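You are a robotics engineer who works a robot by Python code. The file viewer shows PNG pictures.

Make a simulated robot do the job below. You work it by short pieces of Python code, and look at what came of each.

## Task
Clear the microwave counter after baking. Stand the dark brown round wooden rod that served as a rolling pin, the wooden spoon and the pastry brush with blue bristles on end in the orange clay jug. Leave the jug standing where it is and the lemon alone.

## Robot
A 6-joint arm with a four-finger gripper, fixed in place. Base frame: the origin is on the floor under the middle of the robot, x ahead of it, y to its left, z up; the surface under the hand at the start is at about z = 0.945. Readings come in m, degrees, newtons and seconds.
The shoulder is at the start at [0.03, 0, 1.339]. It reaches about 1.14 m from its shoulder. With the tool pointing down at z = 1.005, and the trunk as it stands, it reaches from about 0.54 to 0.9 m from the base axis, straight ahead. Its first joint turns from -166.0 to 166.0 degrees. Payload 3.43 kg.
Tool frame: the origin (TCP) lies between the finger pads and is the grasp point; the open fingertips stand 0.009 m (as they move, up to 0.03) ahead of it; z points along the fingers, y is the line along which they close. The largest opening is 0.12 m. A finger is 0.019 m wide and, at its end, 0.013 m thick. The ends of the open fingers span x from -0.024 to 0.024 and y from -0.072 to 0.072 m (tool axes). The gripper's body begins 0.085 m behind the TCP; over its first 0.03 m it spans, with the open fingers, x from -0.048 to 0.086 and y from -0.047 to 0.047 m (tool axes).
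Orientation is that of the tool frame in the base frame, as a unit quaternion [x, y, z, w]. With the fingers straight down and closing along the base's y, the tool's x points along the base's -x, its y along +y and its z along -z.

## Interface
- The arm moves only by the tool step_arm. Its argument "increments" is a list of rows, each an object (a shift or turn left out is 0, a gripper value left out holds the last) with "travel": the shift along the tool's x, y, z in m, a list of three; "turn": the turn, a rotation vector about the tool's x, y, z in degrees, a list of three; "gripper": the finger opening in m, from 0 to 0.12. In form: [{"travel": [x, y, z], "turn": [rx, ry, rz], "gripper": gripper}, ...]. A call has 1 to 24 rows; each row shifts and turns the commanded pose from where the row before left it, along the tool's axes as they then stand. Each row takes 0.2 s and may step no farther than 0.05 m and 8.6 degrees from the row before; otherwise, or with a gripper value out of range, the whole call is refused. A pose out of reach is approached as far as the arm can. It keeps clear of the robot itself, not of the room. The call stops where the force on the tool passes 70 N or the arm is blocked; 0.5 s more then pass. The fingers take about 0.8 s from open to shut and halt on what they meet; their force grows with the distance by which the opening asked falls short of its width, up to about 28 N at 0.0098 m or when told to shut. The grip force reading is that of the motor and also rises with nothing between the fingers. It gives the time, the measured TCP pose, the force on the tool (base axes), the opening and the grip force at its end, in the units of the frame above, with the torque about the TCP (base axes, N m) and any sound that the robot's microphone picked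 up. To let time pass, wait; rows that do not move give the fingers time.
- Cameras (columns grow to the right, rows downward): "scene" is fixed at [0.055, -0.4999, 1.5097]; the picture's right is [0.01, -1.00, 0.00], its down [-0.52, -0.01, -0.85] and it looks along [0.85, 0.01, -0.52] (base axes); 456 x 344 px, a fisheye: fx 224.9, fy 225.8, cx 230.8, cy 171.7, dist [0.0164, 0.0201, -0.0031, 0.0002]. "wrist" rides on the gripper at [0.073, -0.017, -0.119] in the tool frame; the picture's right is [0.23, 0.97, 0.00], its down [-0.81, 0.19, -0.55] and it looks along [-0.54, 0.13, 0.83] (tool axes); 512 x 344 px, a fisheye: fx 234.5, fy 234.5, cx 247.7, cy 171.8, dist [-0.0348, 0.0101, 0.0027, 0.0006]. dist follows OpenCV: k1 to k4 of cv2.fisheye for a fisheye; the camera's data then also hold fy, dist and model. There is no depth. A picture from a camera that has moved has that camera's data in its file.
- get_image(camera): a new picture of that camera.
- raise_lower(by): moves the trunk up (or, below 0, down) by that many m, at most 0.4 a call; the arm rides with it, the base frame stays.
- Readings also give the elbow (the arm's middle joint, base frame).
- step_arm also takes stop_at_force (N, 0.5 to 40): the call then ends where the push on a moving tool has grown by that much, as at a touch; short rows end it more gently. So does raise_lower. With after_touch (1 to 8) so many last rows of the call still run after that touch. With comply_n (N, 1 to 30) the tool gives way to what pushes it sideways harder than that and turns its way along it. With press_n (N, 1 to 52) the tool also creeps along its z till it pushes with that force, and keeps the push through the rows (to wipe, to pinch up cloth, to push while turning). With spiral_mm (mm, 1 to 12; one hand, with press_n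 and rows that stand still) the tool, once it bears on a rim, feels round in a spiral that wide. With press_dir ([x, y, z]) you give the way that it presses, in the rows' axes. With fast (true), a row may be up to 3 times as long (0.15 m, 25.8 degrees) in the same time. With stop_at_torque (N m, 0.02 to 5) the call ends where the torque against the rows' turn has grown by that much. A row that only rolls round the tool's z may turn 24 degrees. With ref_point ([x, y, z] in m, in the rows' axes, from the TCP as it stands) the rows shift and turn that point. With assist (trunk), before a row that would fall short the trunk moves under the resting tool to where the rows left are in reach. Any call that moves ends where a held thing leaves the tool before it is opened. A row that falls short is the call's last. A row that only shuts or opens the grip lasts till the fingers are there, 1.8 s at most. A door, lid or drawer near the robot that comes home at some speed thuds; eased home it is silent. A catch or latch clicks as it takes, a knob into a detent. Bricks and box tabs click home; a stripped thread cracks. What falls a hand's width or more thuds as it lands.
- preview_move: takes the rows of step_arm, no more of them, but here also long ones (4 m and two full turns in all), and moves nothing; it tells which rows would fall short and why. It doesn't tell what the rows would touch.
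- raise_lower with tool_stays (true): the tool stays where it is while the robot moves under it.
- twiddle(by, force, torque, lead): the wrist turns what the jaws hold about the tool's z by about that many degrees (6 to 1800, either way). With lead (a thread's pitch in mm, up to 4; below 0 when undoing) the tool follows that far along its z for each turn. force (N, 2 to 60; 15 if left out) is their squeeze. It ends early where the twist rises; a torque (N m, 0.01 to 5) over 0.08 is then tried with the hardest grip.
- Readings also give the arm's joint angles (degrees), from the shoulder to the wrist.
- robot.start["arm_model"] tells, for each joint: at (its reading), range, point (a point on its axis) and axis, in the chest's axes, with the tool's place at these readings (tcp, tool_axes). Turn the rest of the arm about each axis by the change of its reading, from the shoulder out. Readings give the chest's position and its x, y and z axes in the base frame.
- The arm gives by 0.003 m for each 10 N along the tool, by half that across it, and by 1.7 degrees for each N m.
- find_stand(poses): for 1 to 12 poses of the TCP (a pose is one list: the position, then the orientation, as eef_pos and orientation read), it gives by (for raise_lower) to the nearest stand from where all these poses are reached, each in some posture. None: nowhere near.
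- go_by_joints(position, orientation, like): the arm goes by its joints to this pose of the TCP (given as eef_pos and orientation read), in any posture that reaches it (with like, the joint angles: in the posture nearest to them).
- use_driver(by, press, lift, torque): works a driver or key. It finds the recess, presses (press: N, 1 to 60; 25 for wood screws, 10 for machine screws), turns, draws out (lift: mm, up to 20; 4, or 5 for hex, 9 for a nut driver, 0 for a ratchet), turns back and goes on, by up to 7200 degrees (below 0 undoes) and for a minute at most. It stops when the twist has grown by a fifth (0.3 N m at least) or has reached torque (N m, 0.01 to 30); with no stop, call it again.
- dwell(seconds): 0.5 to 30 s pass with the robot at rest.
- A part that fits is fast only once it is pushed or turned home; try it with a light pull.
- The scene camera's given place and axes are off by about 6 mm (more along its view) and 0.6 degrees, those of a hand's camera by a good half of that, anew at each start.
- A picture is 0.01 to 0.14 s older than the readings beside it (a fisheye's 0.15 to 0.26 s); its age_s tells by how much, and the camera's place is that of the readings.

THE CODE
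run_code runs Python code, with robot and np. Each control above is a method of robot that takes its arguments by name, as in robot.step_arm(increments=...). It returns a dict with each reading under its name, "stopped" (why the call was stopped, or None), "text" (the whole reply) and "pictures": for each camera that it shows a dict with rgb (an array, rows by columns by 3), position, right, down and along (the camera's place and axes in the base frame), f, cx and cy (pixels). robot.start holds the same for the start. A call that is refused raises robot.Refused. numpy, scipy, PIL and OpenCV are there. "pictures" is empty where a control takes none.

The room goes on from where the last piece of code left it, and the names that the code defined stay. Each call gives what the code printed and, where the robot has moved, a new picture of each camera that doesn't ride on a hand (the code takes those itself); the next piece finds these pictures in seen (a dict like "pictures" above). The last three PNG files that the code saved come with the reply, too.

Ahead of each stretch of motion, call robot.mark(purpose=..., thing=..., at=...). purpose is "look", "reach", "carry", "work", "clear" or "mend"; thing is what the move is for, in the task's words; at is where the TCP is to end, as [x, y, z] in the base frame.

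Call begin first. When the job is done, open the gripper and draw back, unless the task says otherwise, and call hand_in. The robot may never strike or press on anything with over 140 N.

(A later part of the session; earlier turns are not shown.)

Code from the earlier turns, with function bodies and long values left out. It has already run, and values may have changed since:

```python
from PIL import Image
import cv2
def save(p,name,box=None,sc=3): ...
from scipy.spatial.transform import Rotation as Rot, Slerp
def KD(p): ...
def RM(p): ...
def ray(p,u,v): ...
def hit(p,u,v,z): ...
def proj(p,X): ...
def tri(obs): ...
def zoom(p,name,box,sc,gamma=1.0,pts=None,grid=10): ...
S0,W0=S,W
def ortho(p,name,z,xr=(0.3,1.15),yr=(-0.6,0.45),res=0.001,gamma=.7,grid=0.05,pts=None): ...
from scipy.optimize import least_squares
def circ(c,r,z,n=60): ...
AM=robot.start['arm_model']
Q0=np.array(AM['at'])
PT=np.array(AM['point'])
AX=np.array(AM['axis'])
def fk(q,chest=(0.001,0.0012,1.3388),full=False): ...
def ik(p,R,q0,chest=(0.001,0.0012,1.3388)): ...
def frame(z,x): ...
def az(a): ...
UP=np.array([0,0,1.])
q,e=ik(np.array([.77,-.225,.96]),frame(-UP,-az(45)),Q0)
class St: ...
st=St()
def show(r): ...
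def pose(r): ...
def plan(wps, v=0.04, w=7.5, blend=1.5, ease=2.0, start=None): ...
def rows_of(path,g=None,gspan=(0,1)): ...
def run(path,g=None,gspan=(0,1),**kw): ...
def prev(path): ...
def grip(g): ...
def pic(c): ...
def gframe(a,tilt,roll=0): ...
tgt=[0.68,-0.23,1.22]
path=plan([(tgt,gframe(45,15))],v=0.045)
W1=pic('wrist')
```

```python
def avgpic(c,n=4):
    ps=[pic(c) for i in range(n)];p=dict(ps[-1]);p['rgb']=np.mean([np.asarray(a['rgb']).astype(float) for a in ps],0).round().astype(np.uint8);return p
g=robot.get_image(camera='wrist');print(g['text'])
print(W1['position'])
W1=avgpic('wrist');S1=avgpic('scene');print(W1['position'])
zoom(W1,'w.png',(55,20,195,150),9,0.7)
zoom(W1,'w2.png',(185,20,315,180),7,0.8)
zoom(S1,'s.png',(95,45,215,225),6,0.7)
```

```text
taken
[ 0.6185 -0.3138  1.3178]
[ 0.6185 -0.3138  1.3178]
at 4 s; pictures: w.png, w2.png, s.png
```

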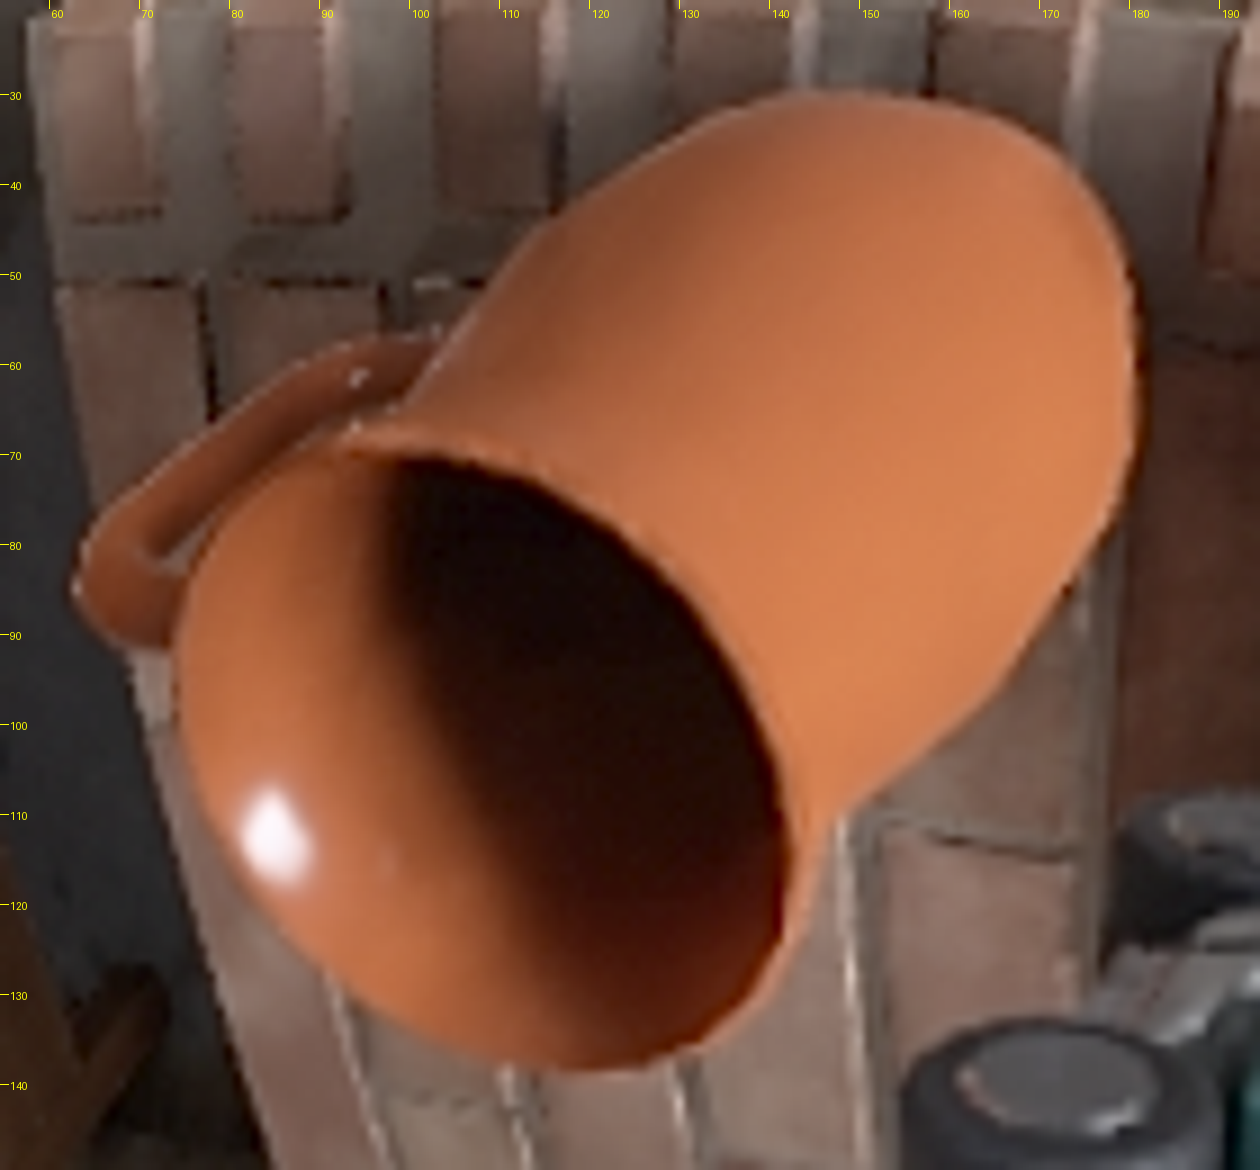

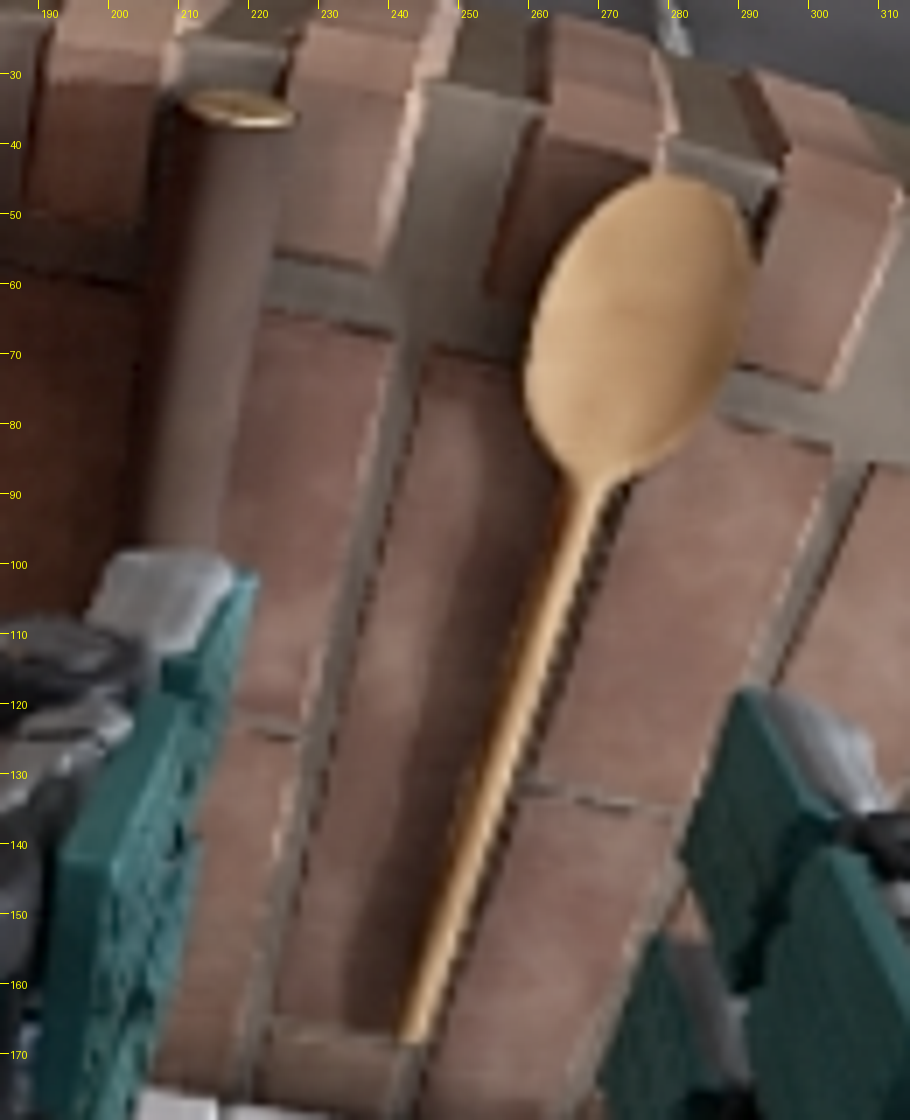

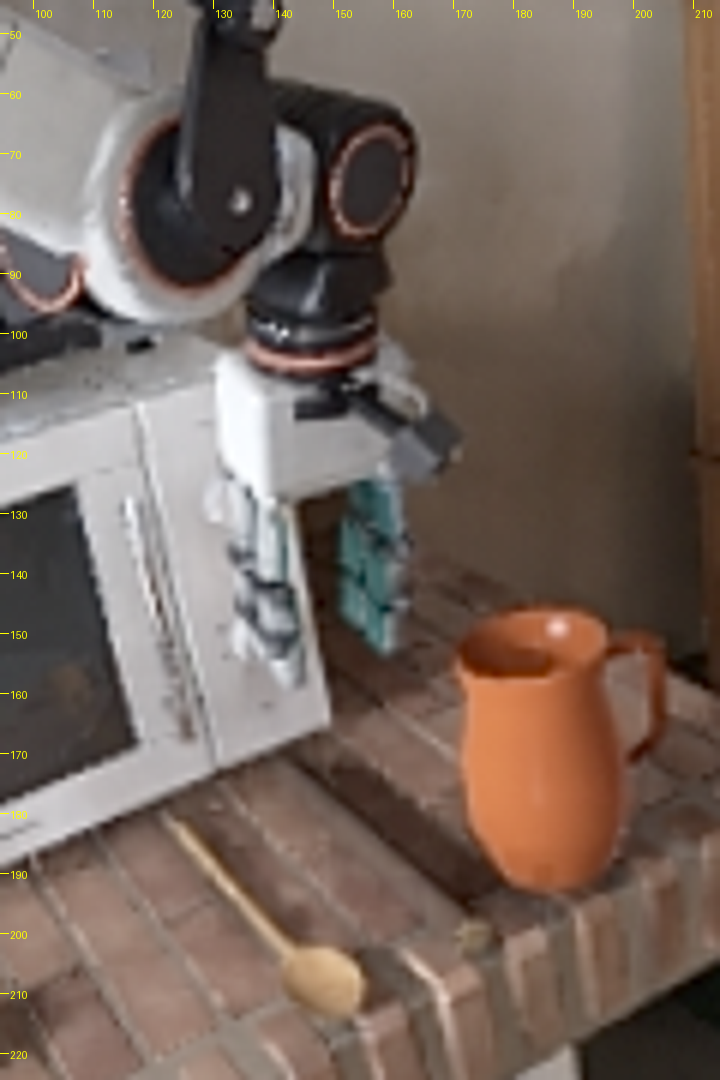

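```python
ortho(S1,'s.png',0.945,(0.3,1.05),(-0.55,0.4),0.0008);ortho(W1,'w.png',0.945,(0.3,1.05),(-0.55,0.4),0.0008);ortho(W0,'o.png',0.945,(0.3,1.05),(-0.55,0.4),0.0008)
print(tri([(W0,167,195.5),(W1,243.3,168.3)]),tri([(W0,197.5,121.5),(W1,370,153)]),tri([(W0,242,119),(W1,381.5,172.5)]))
print(tri([(S1,173.5,200.5),(W1,218,35)]),tri([(S1,142.5,203),(W1,269,88)]),tri([(S1,123,181),(W1,243.3,168.3)]))
```

```text
(array([0.8577, 0.0059, 0.951 ]), [np.float64(0.0012198820168549378), np.float64(0.001219882016854851)]) (array([0.5773, 0.0797, 0.9683]), [np.float64(0.001185544706885359), np.float64(0.0011855447068851996)]) (array([0.5557, 0.1893, 0.9473]), [np.float64(0.0018748767353451228), np.float64(0.0018748767353449797)])
(array([ 0.7198, -0.2712,  0.9721]), [np.float64(0.002480358664755638), np.float64(0.0024803586647555724)]) (array([ 0.704 , -0.1463,  0.965 ]), [np.float64(0.004522005210625544), np.float64(0.004522005210625524)]) (array([0.854 , 0.0066, 0.9627]), [np.float64(0.007581373468383834), np.float64(0.007581373468383775)])
at 4 s; pictures: s.png, w.png, o.png
```

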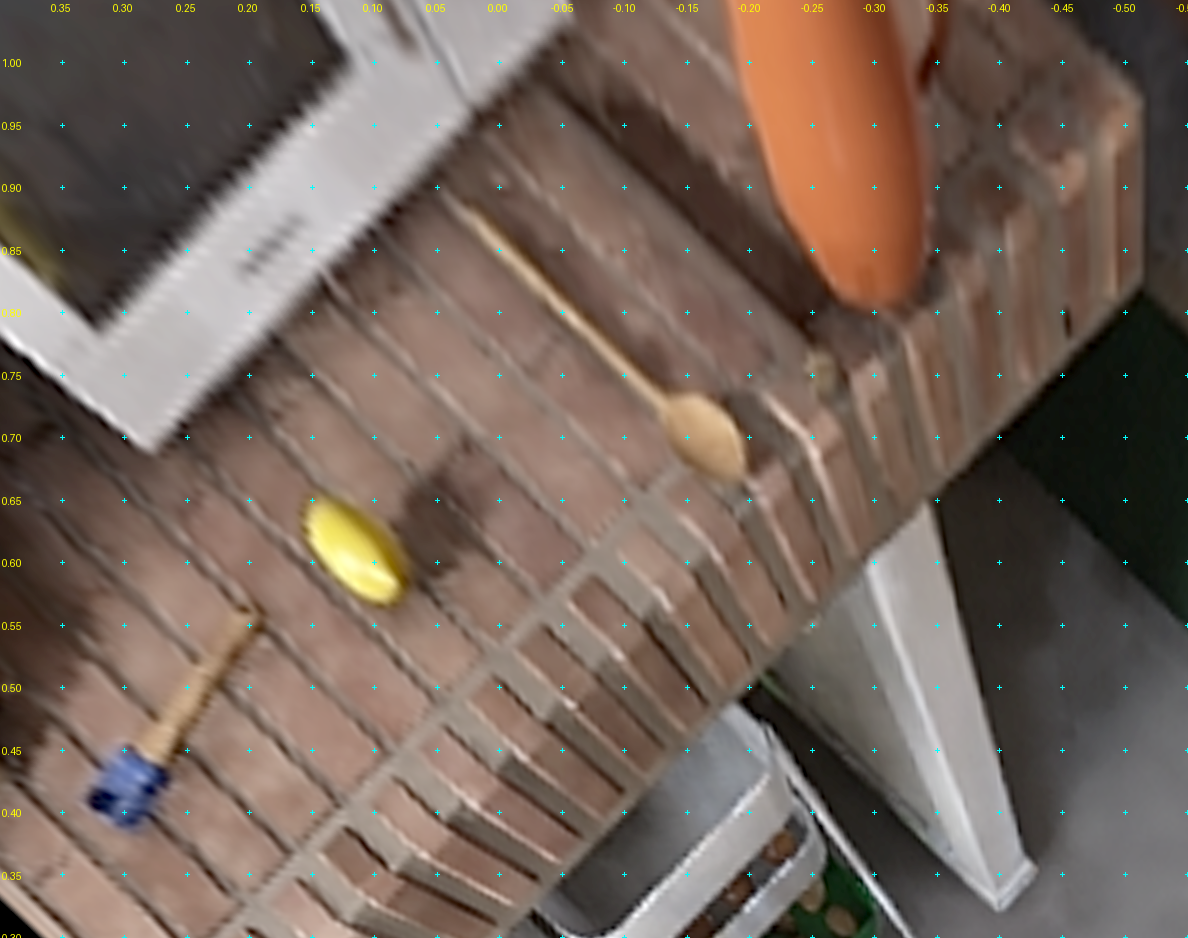

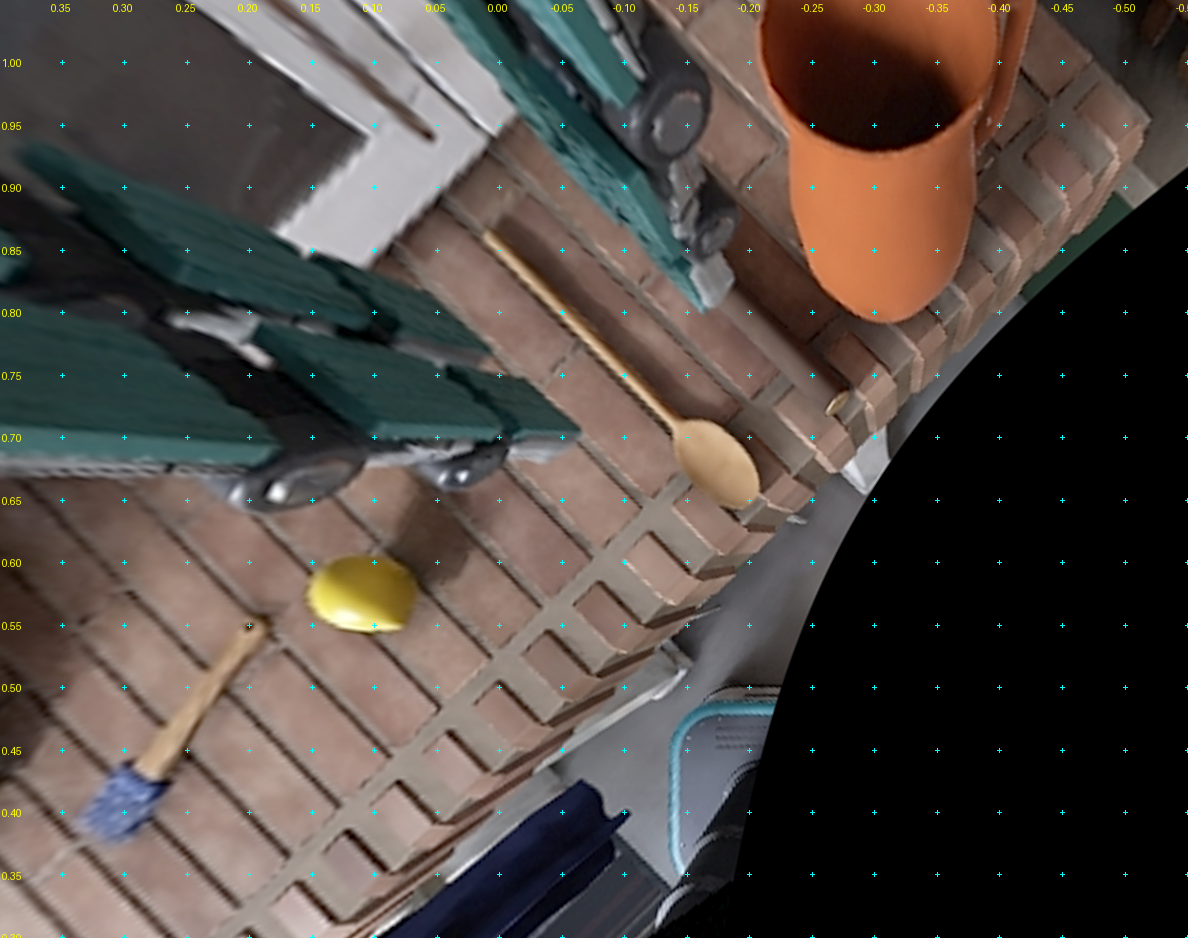

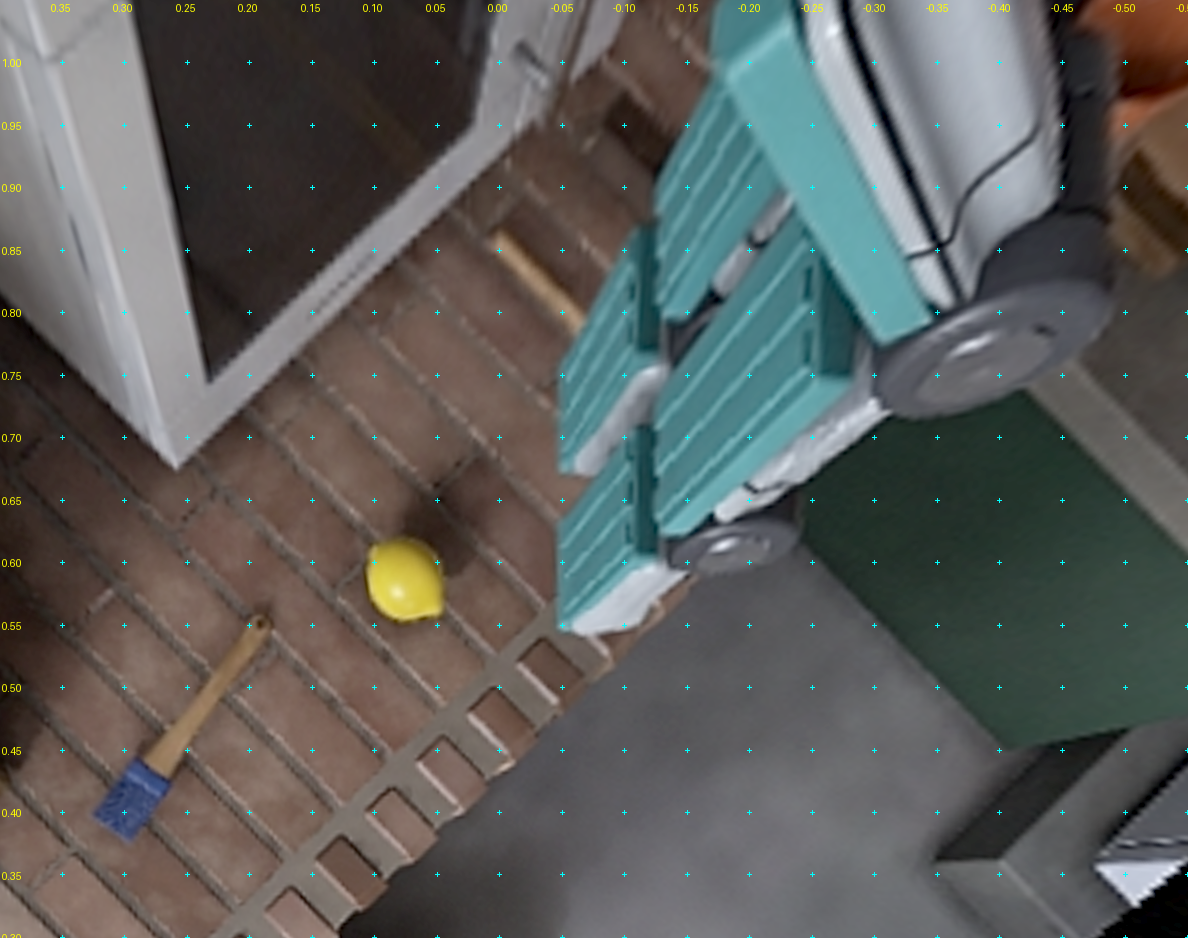

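```python
def o2uv(p,a,b): return proj(p,[1.05-b*.0008,0.4-a*.0008,.945])[0]
PL=[((497,675),(499,680),(498,685)),((444,728),(450,731),(444,735)),((395,778),(401,781),(394,786)),((343,825),(350,830),(342,833)),((293,875),(300,883),(293,885)),((546,624),(550,630),(548,636)),((592,573),(600,581),None),((1143,98),(1150,118),None),(None,(130,592),(121,588))]
cams=[S1,W1,W0]
obs=[[None if o is None else o2uv(c,*o) for c,o in zip(cams,t)] for t in PL];npl=len(obs)
obs+=[[(123,181),(243.3,168.3),(167,195.5)],[(142.5,203),(269,88),None],[(173.5,200.5),(218,35),None],[(81.8,218.3),(370,153),(197.5,121.5)],[(61,224.3),(381.5,172.5),(241,119.5)],[o2uv(S1,152,760),o2uv(W1,148,772),o2uv(W0,155,771)],[(148.3,208),(275.7,66),None],[(130,173),(214.8,177.5),None]]
rimW=np.array([(94,68.7),(105,69.8),(115,73.3),(125,79.8),(133,88.5),(139.5,99.5),(142.7,112),(141.5,125),(135,134.3),(122,138.3),(110,137.3),(97,132),(85,122),(77.5,110),(74.2,96),(76,82),(84,72.3)])
rimS=np.array([(170.6,153.5),(173,149.3),(178,146.5),(185,145.3),(192,146.3),(195.7,150),(193,155),(186,157.6),(178,157.9),(172.5,156.6)])
def adj(p,x,hand):
    q=dict(p);M=RM(p);U,_,V=np.linalg.svd(M);M=U@V
    q['position']=np.array(p['position'])+M@x[:3];M=M@Rot.from_rotvec(x[3:]).as_matrix()
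    q['right'],q['down'],q['along']=M.T;return q
X0=np.array([tri([(c,*o) for c,o in zip(cams,t) if o is not None])[0] for t in obs])
def res(x):
    xs,xw,zc,jg=x[:6],x[6:12],x[12],x[13:17];X=x[17:].reshape(-1,3)
    cs=[adj(S1,xs,0),adj(W1,xw,1),adj(W0,xw,1)]
    r=[xs[:3]/np.array([.004,.004,.007]),xs[3:]/np.radians(.45),xw[:3]/.0025,xw[3:]/np.radians(.25),[(zc-.945)/.004]]
    for i,t in enumerate(obs):
        for c,o in zip(cs,t):
            if o is not None: r.append((proj(c,X[i])[0]-o)/0.7)
        if i<npl: r.append([(X[i,2]-zc)/.001])
    for c,rim in((cs[0],rimS),(cs[1],rimW)):
        uv=proj(c,circ(jg[:2],jg[3],jg[2],200));a=uv;b=np.roll(uv,-1,0);d=b-a
        for o in rim:
            i=np.argmin(np.linalg.norm((a+b)/2-o,axis=1));e=o-a[i];r.append([(d[i,0]*e[1]-d[i,1]*e[0])/np.linalg.norm(d[i])/0.7])
    return np.concatenate(r)
sol=least_squares(res,np.r_[np.zeros(12),.945,.83,-.3,1.125,.05,X0.ravel()],loss='soft_l1',x_scale=0.01)
x=sol.x;XS,XW=x[:6].copy(),x[6:12].copy();print(XS[:3],np.degrees(XS[3:]),XW[:3],np.degrees(XW[3:]),x[12],'jug',x[13:17],np.sqrt(np.mean(sol.fun**2)));print(x[17:].reshape(-1,3)[npl:])
JG=x[13:17].copy()
S1a,W1a,W0a=adj(S1,XS,0),adj(W1,XW,1),adj(W0,XW,1)
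prof=[(.945,.038),(.99,.054),(1.03,.057),(1.06,.052),(1.10,.044),(JG[2],JG[3])]
P=np.vstack([circ(JG[:2],r,z) for z,r in prof])
zoom(W1a,'w.png',(55,20,235,150),7,0.7,proj(W1a,P));zoom(S1a,'s.png',(110,135,220,225),11,0.7,proj(S1a,P))
```

```text
[ 0.0011 -0.0008 -0.0033] [-0.4618  0.3109  0.275 ] [0.0001 0.0009 0.0007] [-0.2759 -0.1122 -0.242 ] 0.9435548104206698 jug [ 0.8414 -0.306   1.1152  0.0523] 0.507214573660304
[[ 0.8591  0.0066  0.9565]
 [ 0.7097 -0.1439  0.9548]
 [ 0.7276 -0.27    0.9584]
 [ 0.5803  0.0791  0.9713]
 [ 0.5588  0.1864  0.9513]
 [ 0.4369  0.2738  0.9497]
 [ 0.679  -0.1767  0.957 ]
 [ 0.9524  0.0139  0.9422]]
at 4 s; pictures: w.png, s.png
```

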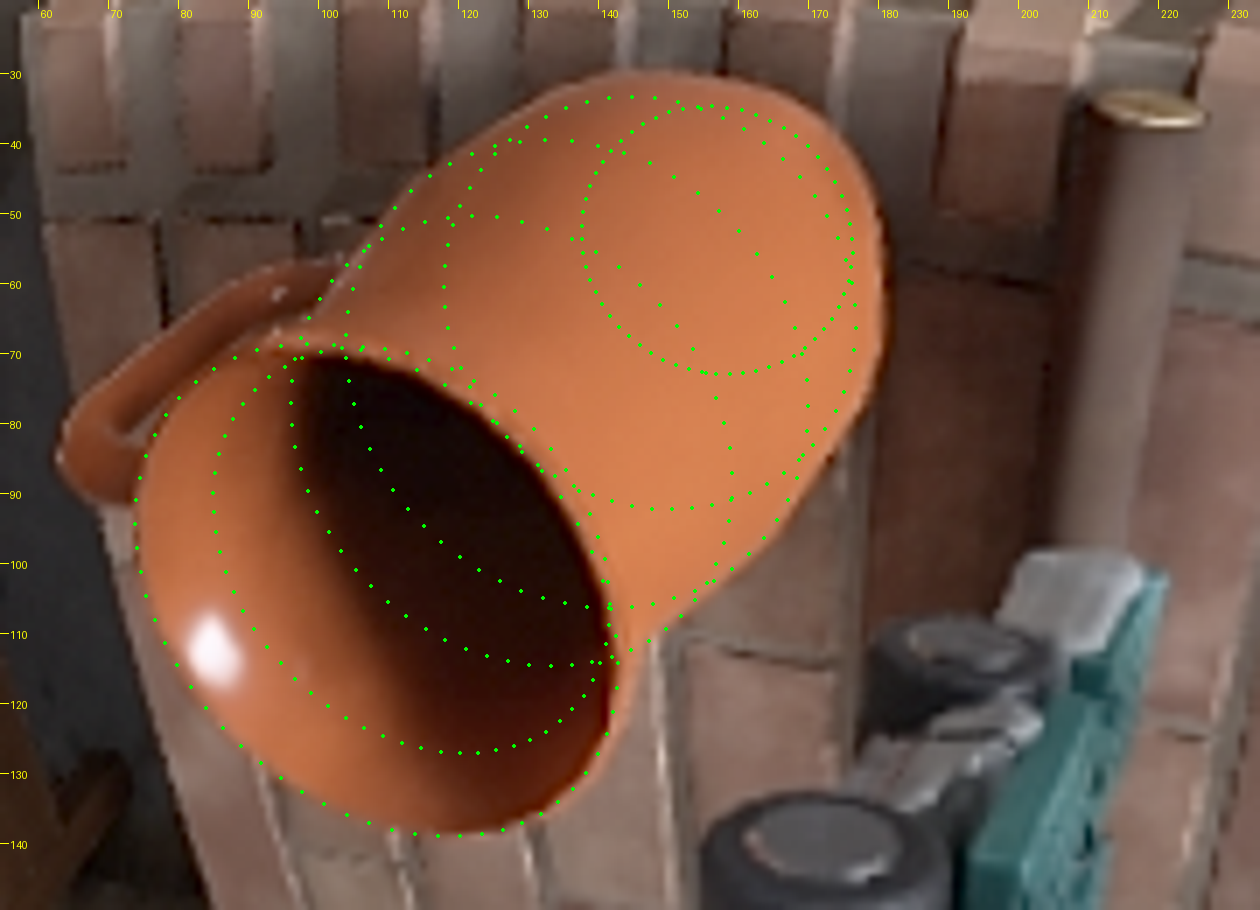

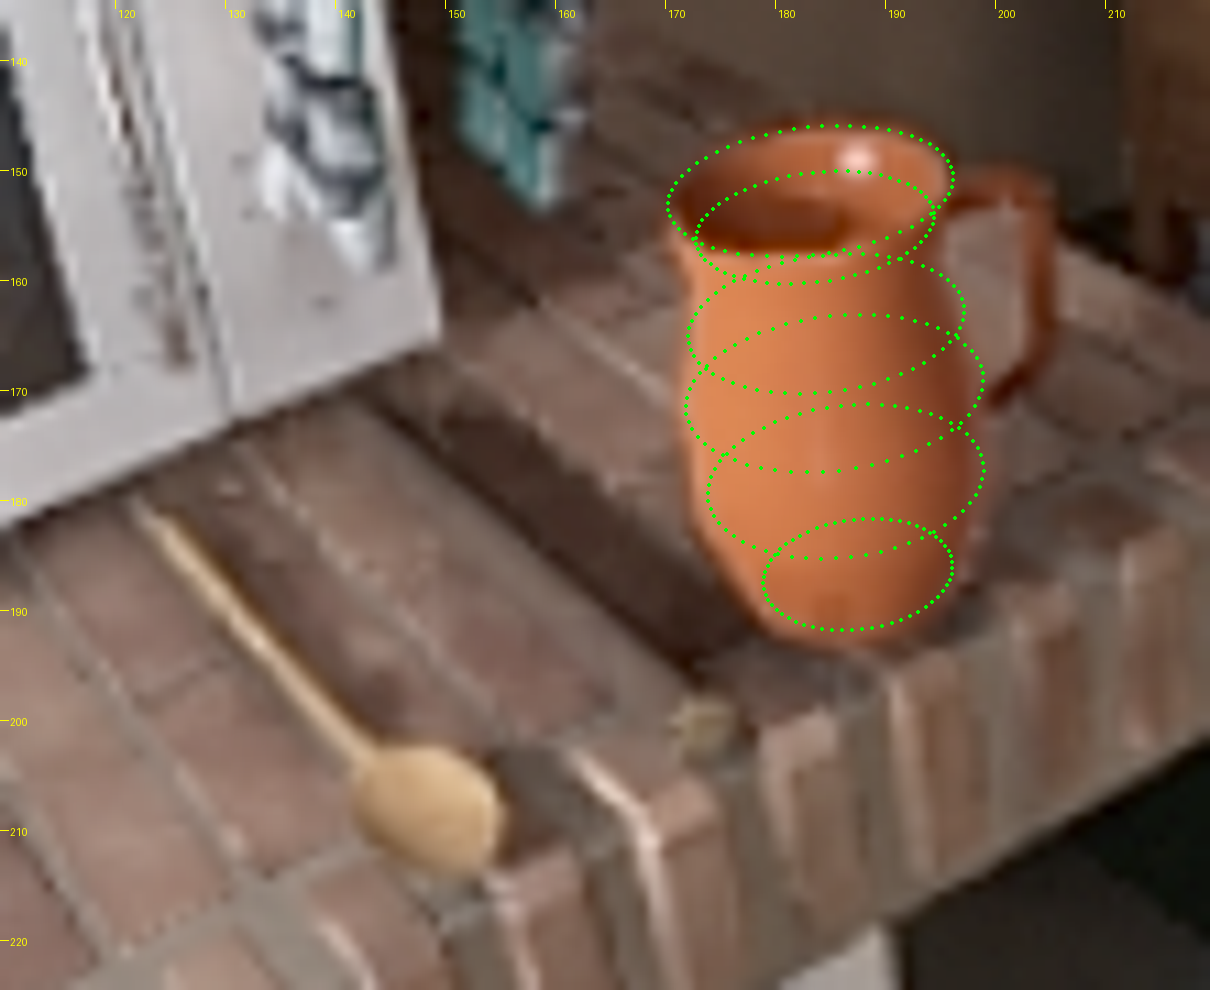

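```python
ortho(W1a,'w.png',0.958,(0.68,1.0),(-0.34,0.02),0.0004,gamma=.55,grid=.02)
ortho(S1a,'s.png',0.958,(0.68,1.0),(-0.34,0.02),0.0004,gamma=.55,grid=.02)
ortho(W0a,'o.png',0.958,(0.68,1.0),(-0.34,0.02),0.0004,gamma=.45,grid=.02)
```

```text
at 4 s; pictures: w.png, s.png, o.png
```

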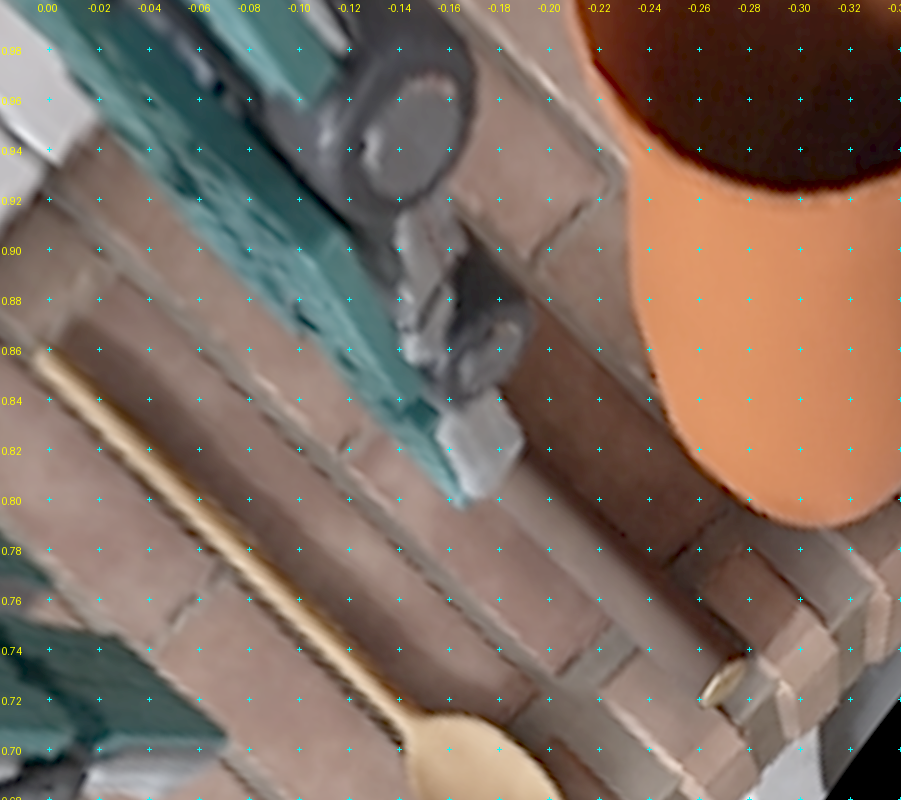

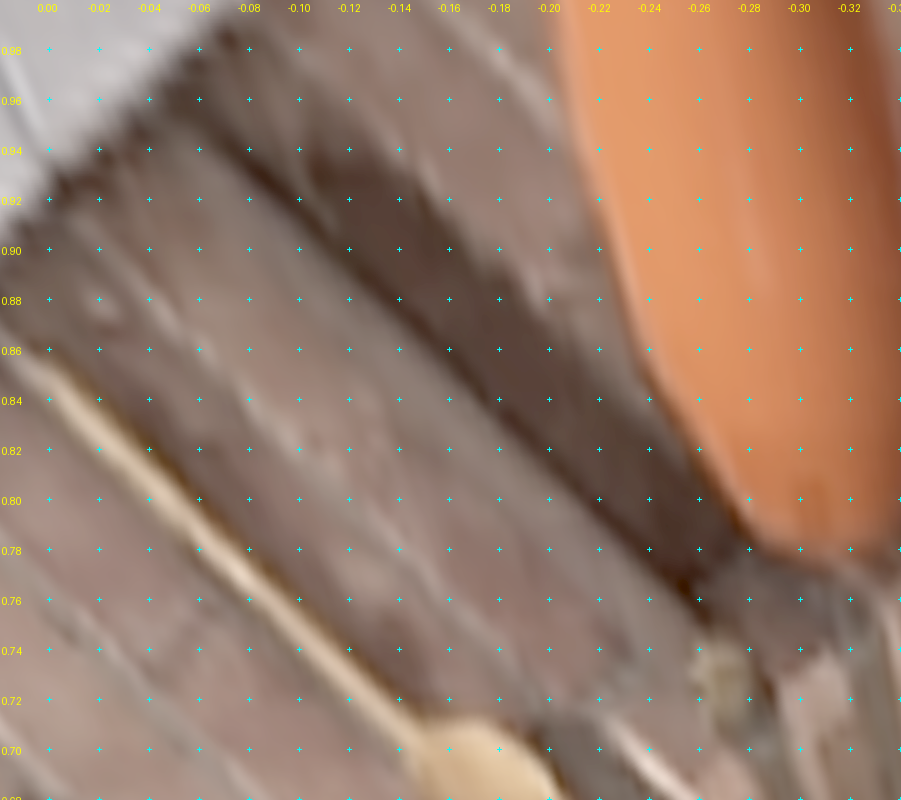

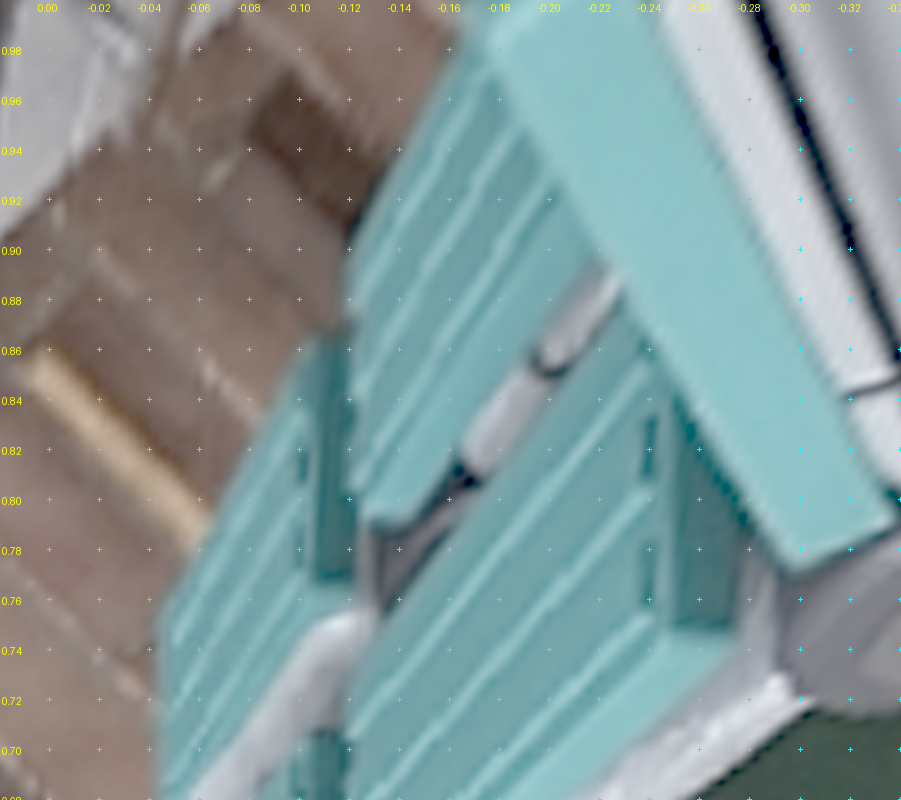

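```python
def intool(p,r):
    t,R=pose(r);q=dict(p);q['position']=R.T@(np.array(p['position'])-t)
    for k in('right','down','along'): q[k]=R.T@np.array(p[k])
    return q
def hitx(p,u,v,x,k=0):
    r=ray(p,u,v);o=np.array(p['position']);return o+r*(x-o[k])/r[k]
r1=st.last
WT=intool(W1a,r1);print(WT['position'])
for n,uv in [('Ltip',(221,101.5)),('Rtip',(290,117.7)),('Ltip outer',(201,98.5)),('L knuckle1 outer',(178,113)),('L knuckle2 outer',(154.5,142)),('L knuckle2',(172,140)),('R knuckle2',(342,177.5)),('R kn2 outer',(353,183)),('L base',(135.5,255.5)),('R base',(376,281)),('open Ltip',(155,101)),('open Rtip',(348.5,145))]:
    print(n,hitx(WT,*uv,0.024))
print(hitx(WT,221,101.5,-.0226,1),hitx(WT,290,117.7,.0226,1),hitx(WT,277,154,.0226,1),hitx(WT,270,172,.0226,1))
t,R=pose(r1)
box=np.array([[x,y,z] for x in(-.048,.048) for y in(-.047,.047) for z in np.linspace(-.085,-.15,6)]+[[x,y,z] for x in(-.024,.024) for y in(-.0226,.0226) for z in (0.028,)]+[[0,0,-.243]])
zoom(S1a,'s.png',(95,45,195,175),8,0.7,proj(S1a,t+box@R.T))
zoom(W1a,'w.png',(150,85,370,245),6,0.7)
```

```text
[ 0.074  -0.0166 -0.1184]
Ltip [ 0.024  -0.0242  0.0389]
Rtip [0.024  0.0262 0.0387]
Ltip outer [ 0.024  -0.0382  0.037 ]
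L knuckle1 outer [ 0.024  -0.0452  0.0031]
L knuckle2 outer [ 0.024  -0.0459 -0.0335]
L knuckle2 [ 0.024  -0.0391 -0.0288]
R knuckle2 [ 0.024   0.0427 -0.0301]
R kn2 outer [ 0.024   0.0483 -0.033 ]
L base [ 0.024  -0.0329 -0.0886]
R base [ 0.024   0.0366 -0.0884]
open Ltip [ 0.024  -0.0645  0.0164]
open Rtip [0.024  0.0664 0.0163]
[ 0.0343 -0.0226  0.0067] [0.0282 0.0226 0.0256] [-0.0011  0.0226  0.027 ] [-0.0184  0.0226  0.0288]
at 4 s; pictures: s.png, w.png
```

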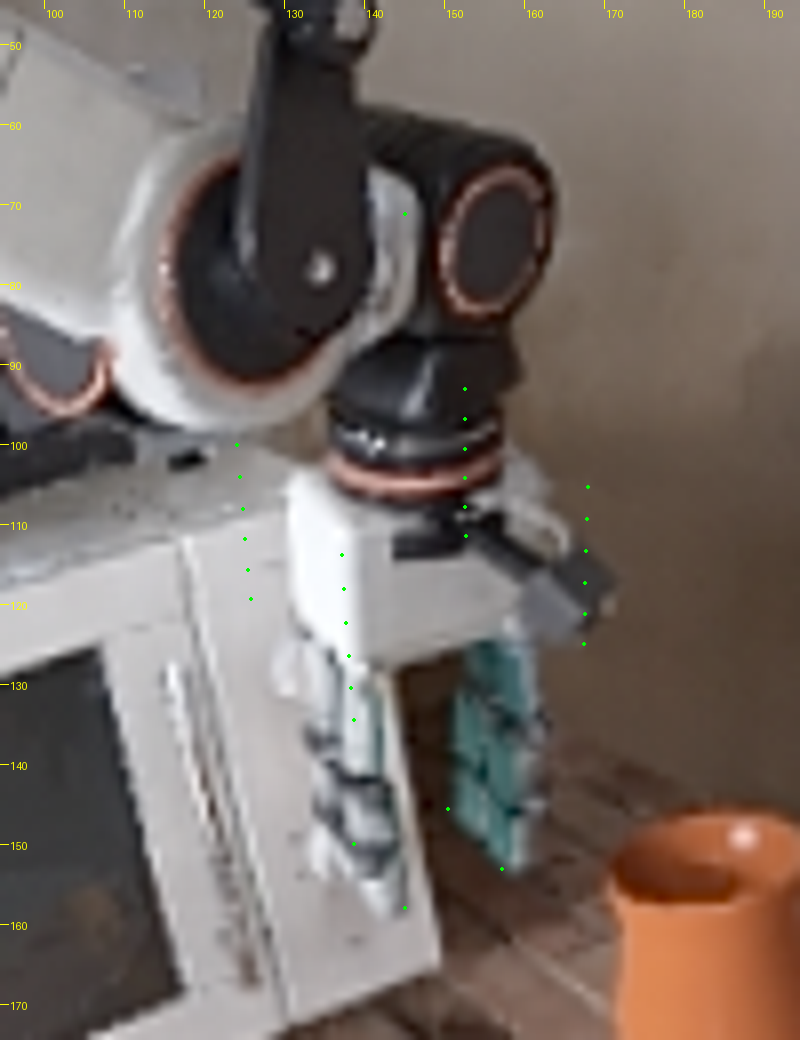

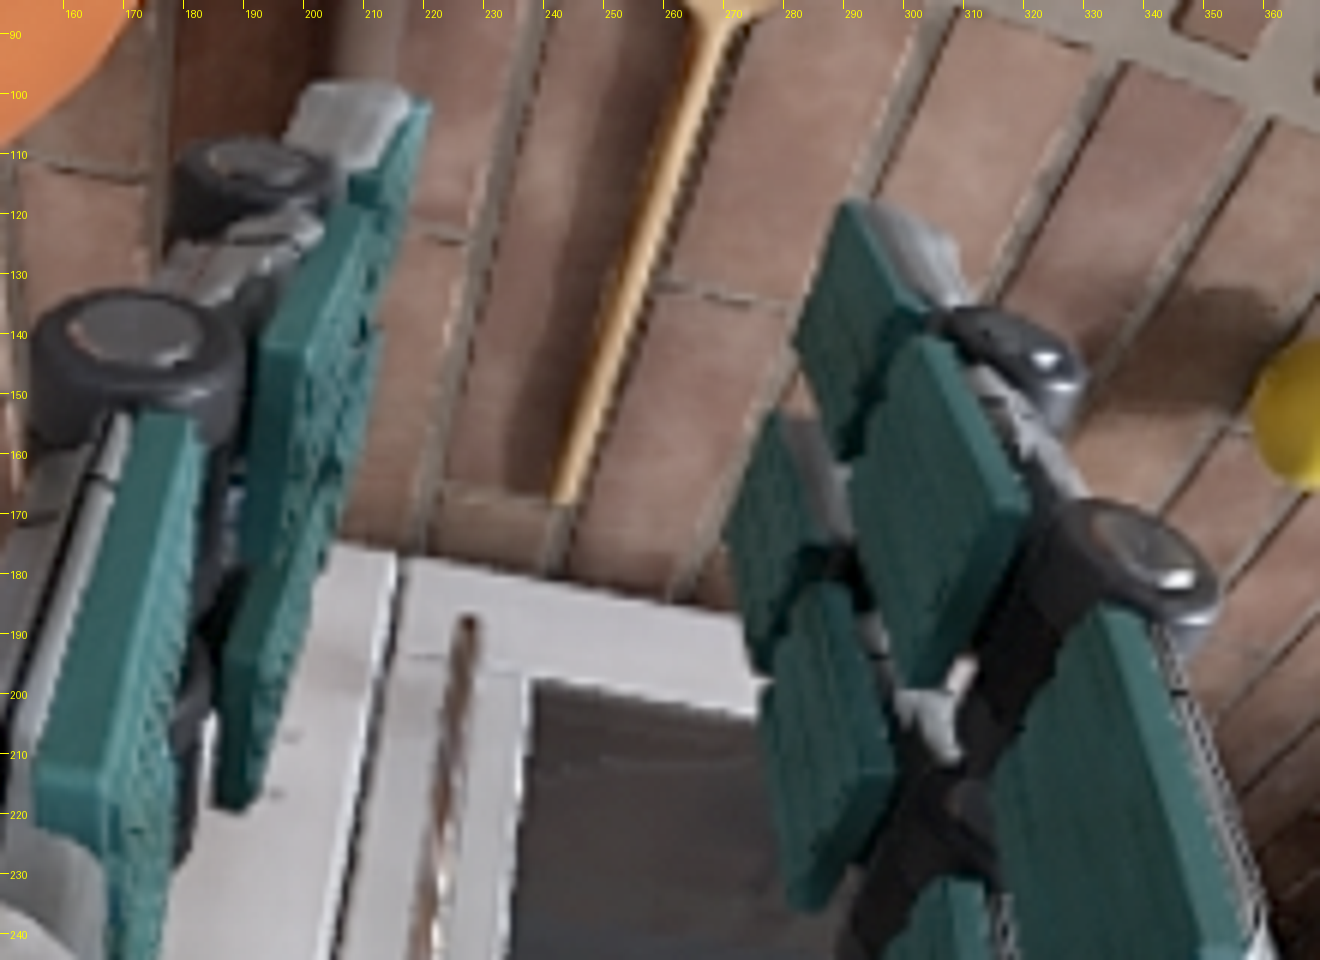

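```python
ZC=0.9445
rodA=np.array([0.7275,-0.270,ZC+0.013]);rodd=az(45);lat=az(135)
Rg=gframe(45,0,-7);print(Rg, 'body leans left:',-Rg[:,2]@lat)
gp=rodA+0.075*rodd
Pg=gp-Rg[:,2]*(0.030-0.007)
pre=Pg-Rg[:,2]*0.05+lat*0.012
path=plan([(pre,Rg)],v=0.035)
prev(path)
robot.mark(purpose='reach',thing='dark brown round wooden rod',at=Pg.tolist())
r2=run(path,g=0.039)
W2=avgpic('wrist');W2a=adj(W2,XW,1)
zoom(W2a,'w.png',(0,0,512,344),3,0.6,grid=20,pts=proj(W2a,[rodA+s*rodd for s in np.linspace(0,.283,20)]))
ortho(W2a,'o.png',0.9575,(0.68,1.0),(-0.34,0.02),0.0004,gamma=.55,grid=.02,pts=[rodA+s*rodd+k*lat for s in np.linspace(0,.283,20) for k in(-.013,.013)])
S2=avgpic('scene');zoom(S2,'s.png',(110,100,220,225),9,0.6)
```

```text
[[-0.7071 -0.7018  0.0862]
 [-0.7071  0.7018 -0.0862]
 [ 0.     -0.1219 -0.9925]] body leans left: 0.12186934340514746
9 every row is in reach
stopped None | t 6.3 pos [0.7659, -0.2023, 1.0312] F [-0.7, 0.0, -0.8] T [-0.01, -0.01, 0.01] open 0.0392 gf 0.0 q [14.4, 59.9, 0.0, 134.9, -3.3, 83.7, -59.4]
rows 9 err [ 0.0001 -0.0001  0.0012] [ 0.216  -0.1055  0.13  ]
at 6 s; pictures: scene, w.png, o.png, s.png
```

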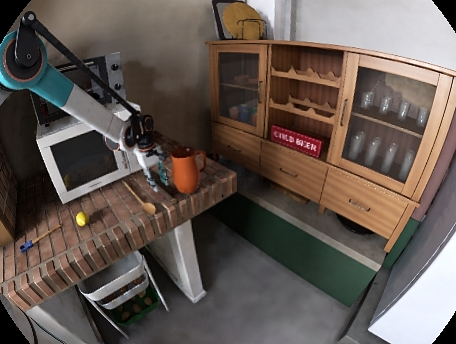

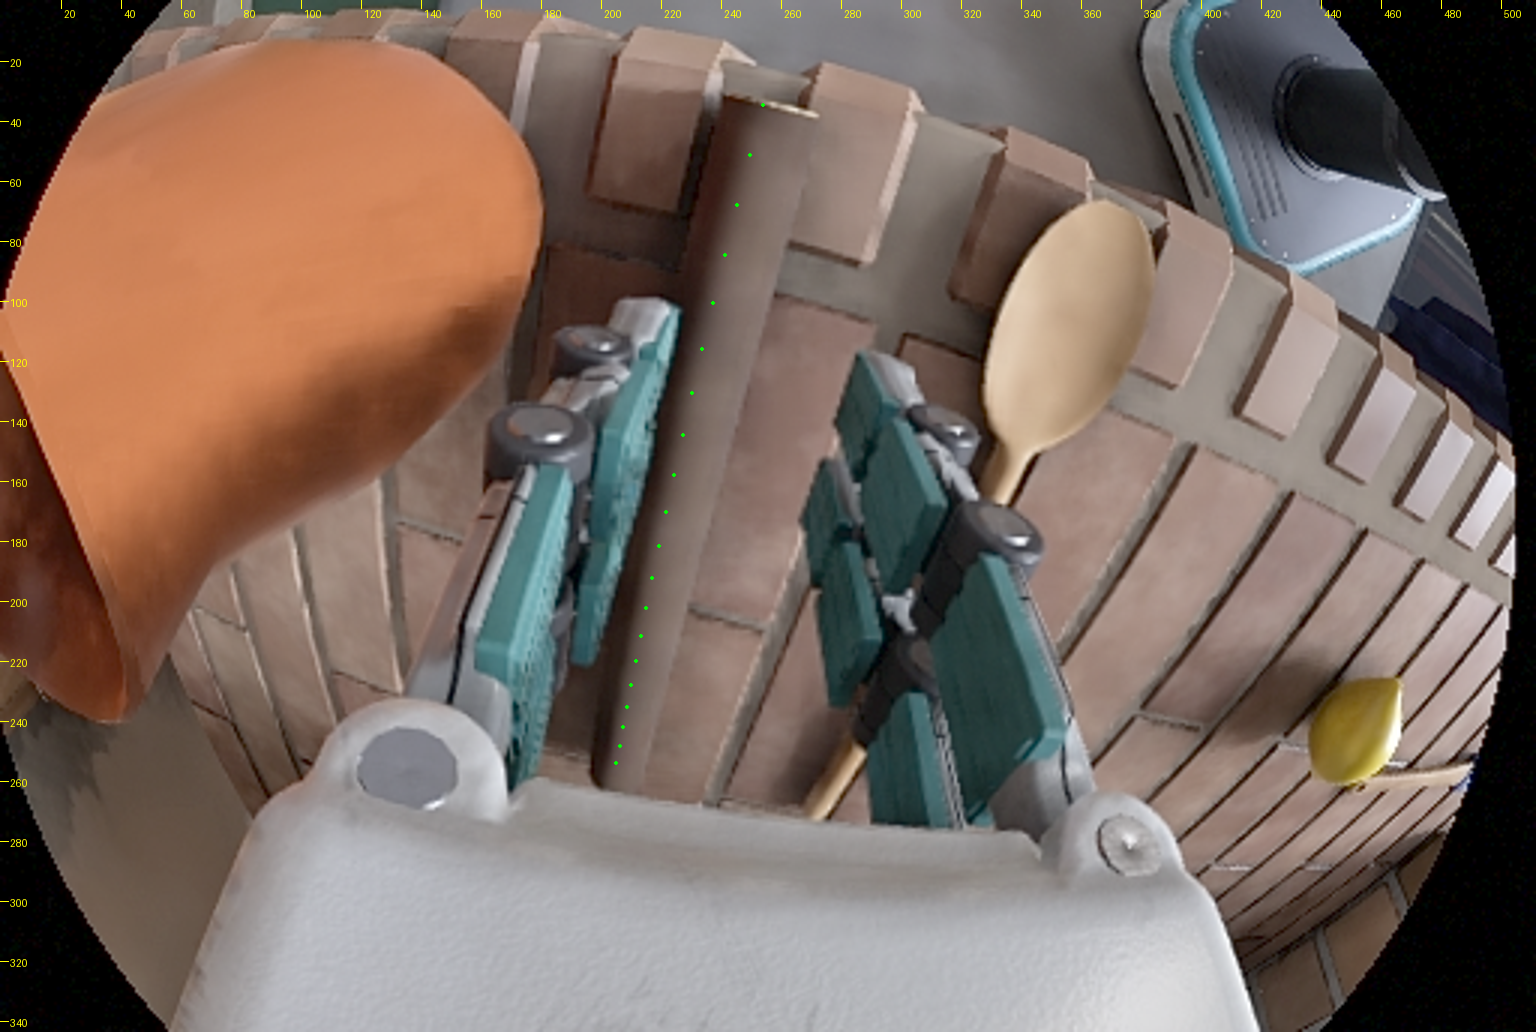

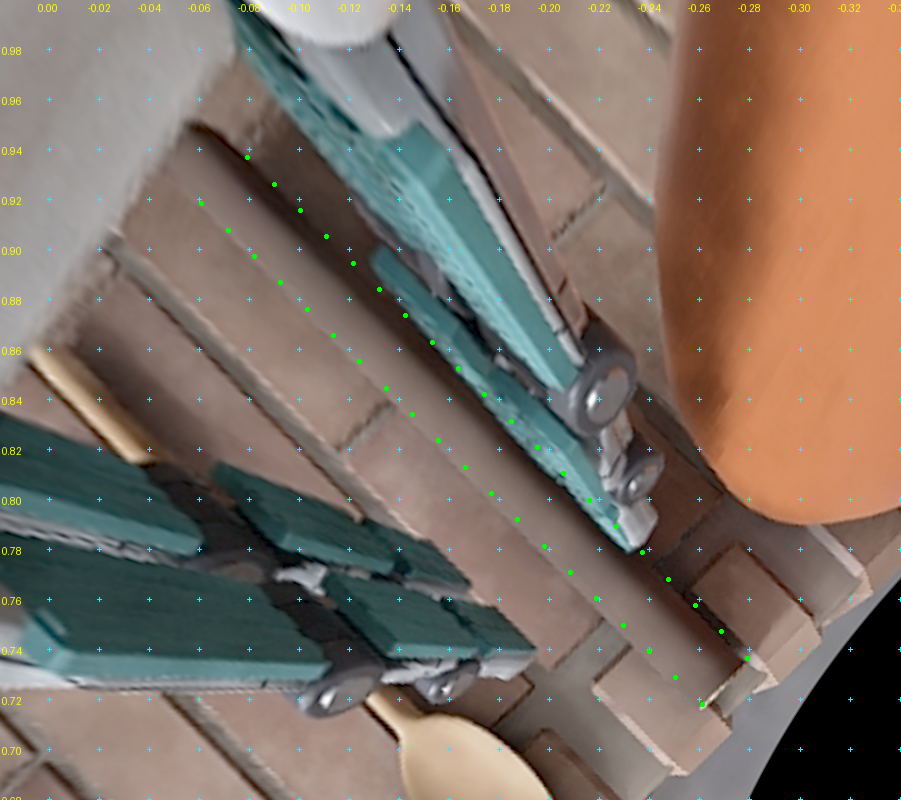

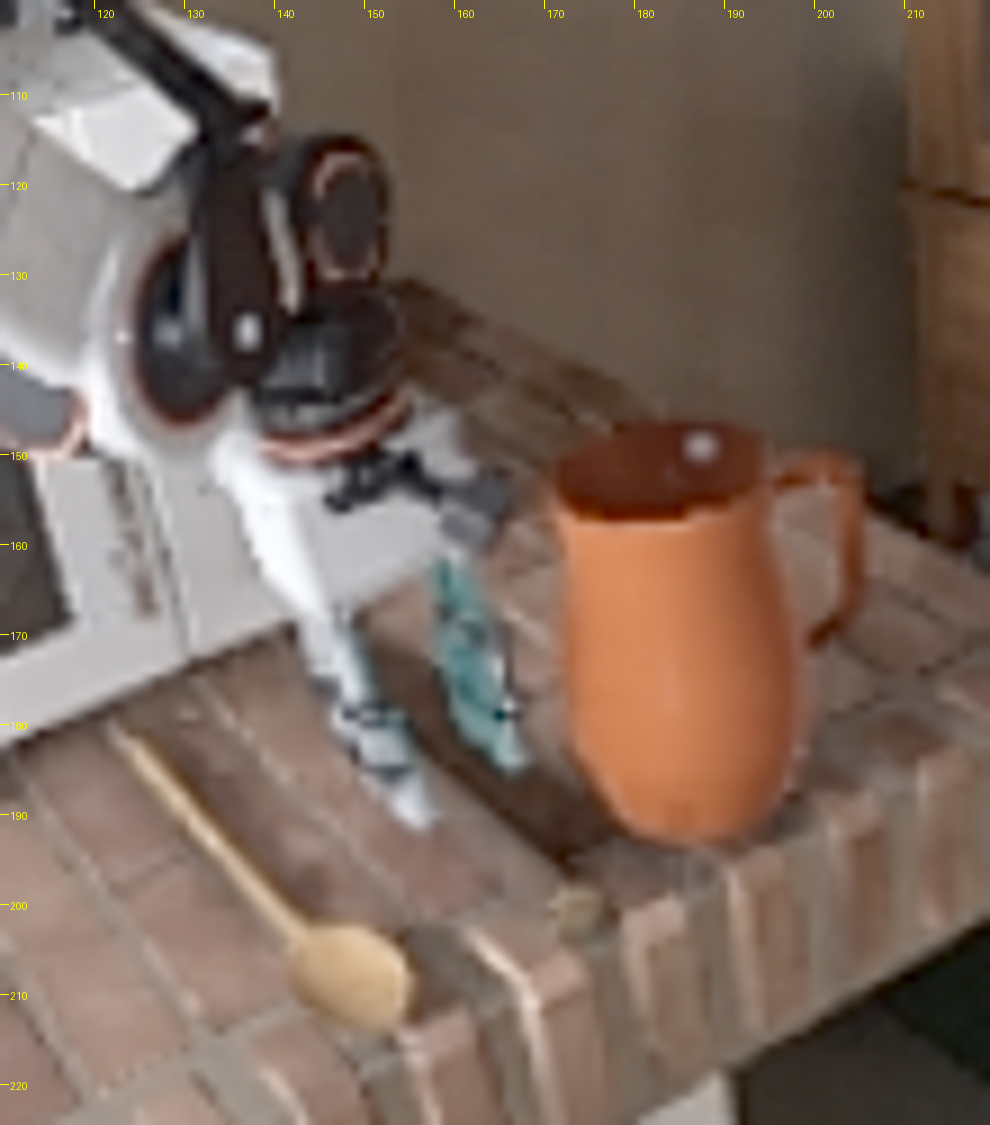

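```python
Pg=gp-Rg[:,2]*(0.030-0.007)+lat*0.0007
path=plan([(Pg-Rg[:,2]*0.026,Rg),(Pg,Rg)],v=0.005,blend=1,ease=2)
r3=run(path,stop_at_force=4)
W3=avgpic('wrist');W3a=adj(W3,XW,1)
zoom(W3a,'w.png',(0,0,512,344),3,0.6,grid=20,pts=proj(W3a,[rodA+s*rodd for s in np.linspace(0,.283,20)]))
S3=avgpic('scene');zoom(S3,'s.png',(110,100,220,225),9,0.6)
```

```text
stopped None | t 9.2 pos [0.779, -0.2154, 0.9835] F [0.3, -0.3, -1.3] T [0.02, -0.01, 0.02] open 0.0392 gf 0.1 q [15.1, 66.4, 0.0, 136.2, -3.2, 83.6, -60.1]
rows 13 err [ 0.0009 -0.0009  0.0032] [ 0.3654 -0.1673  0.1392]
at 9 s; pictures: scene, w.png, s.png
```

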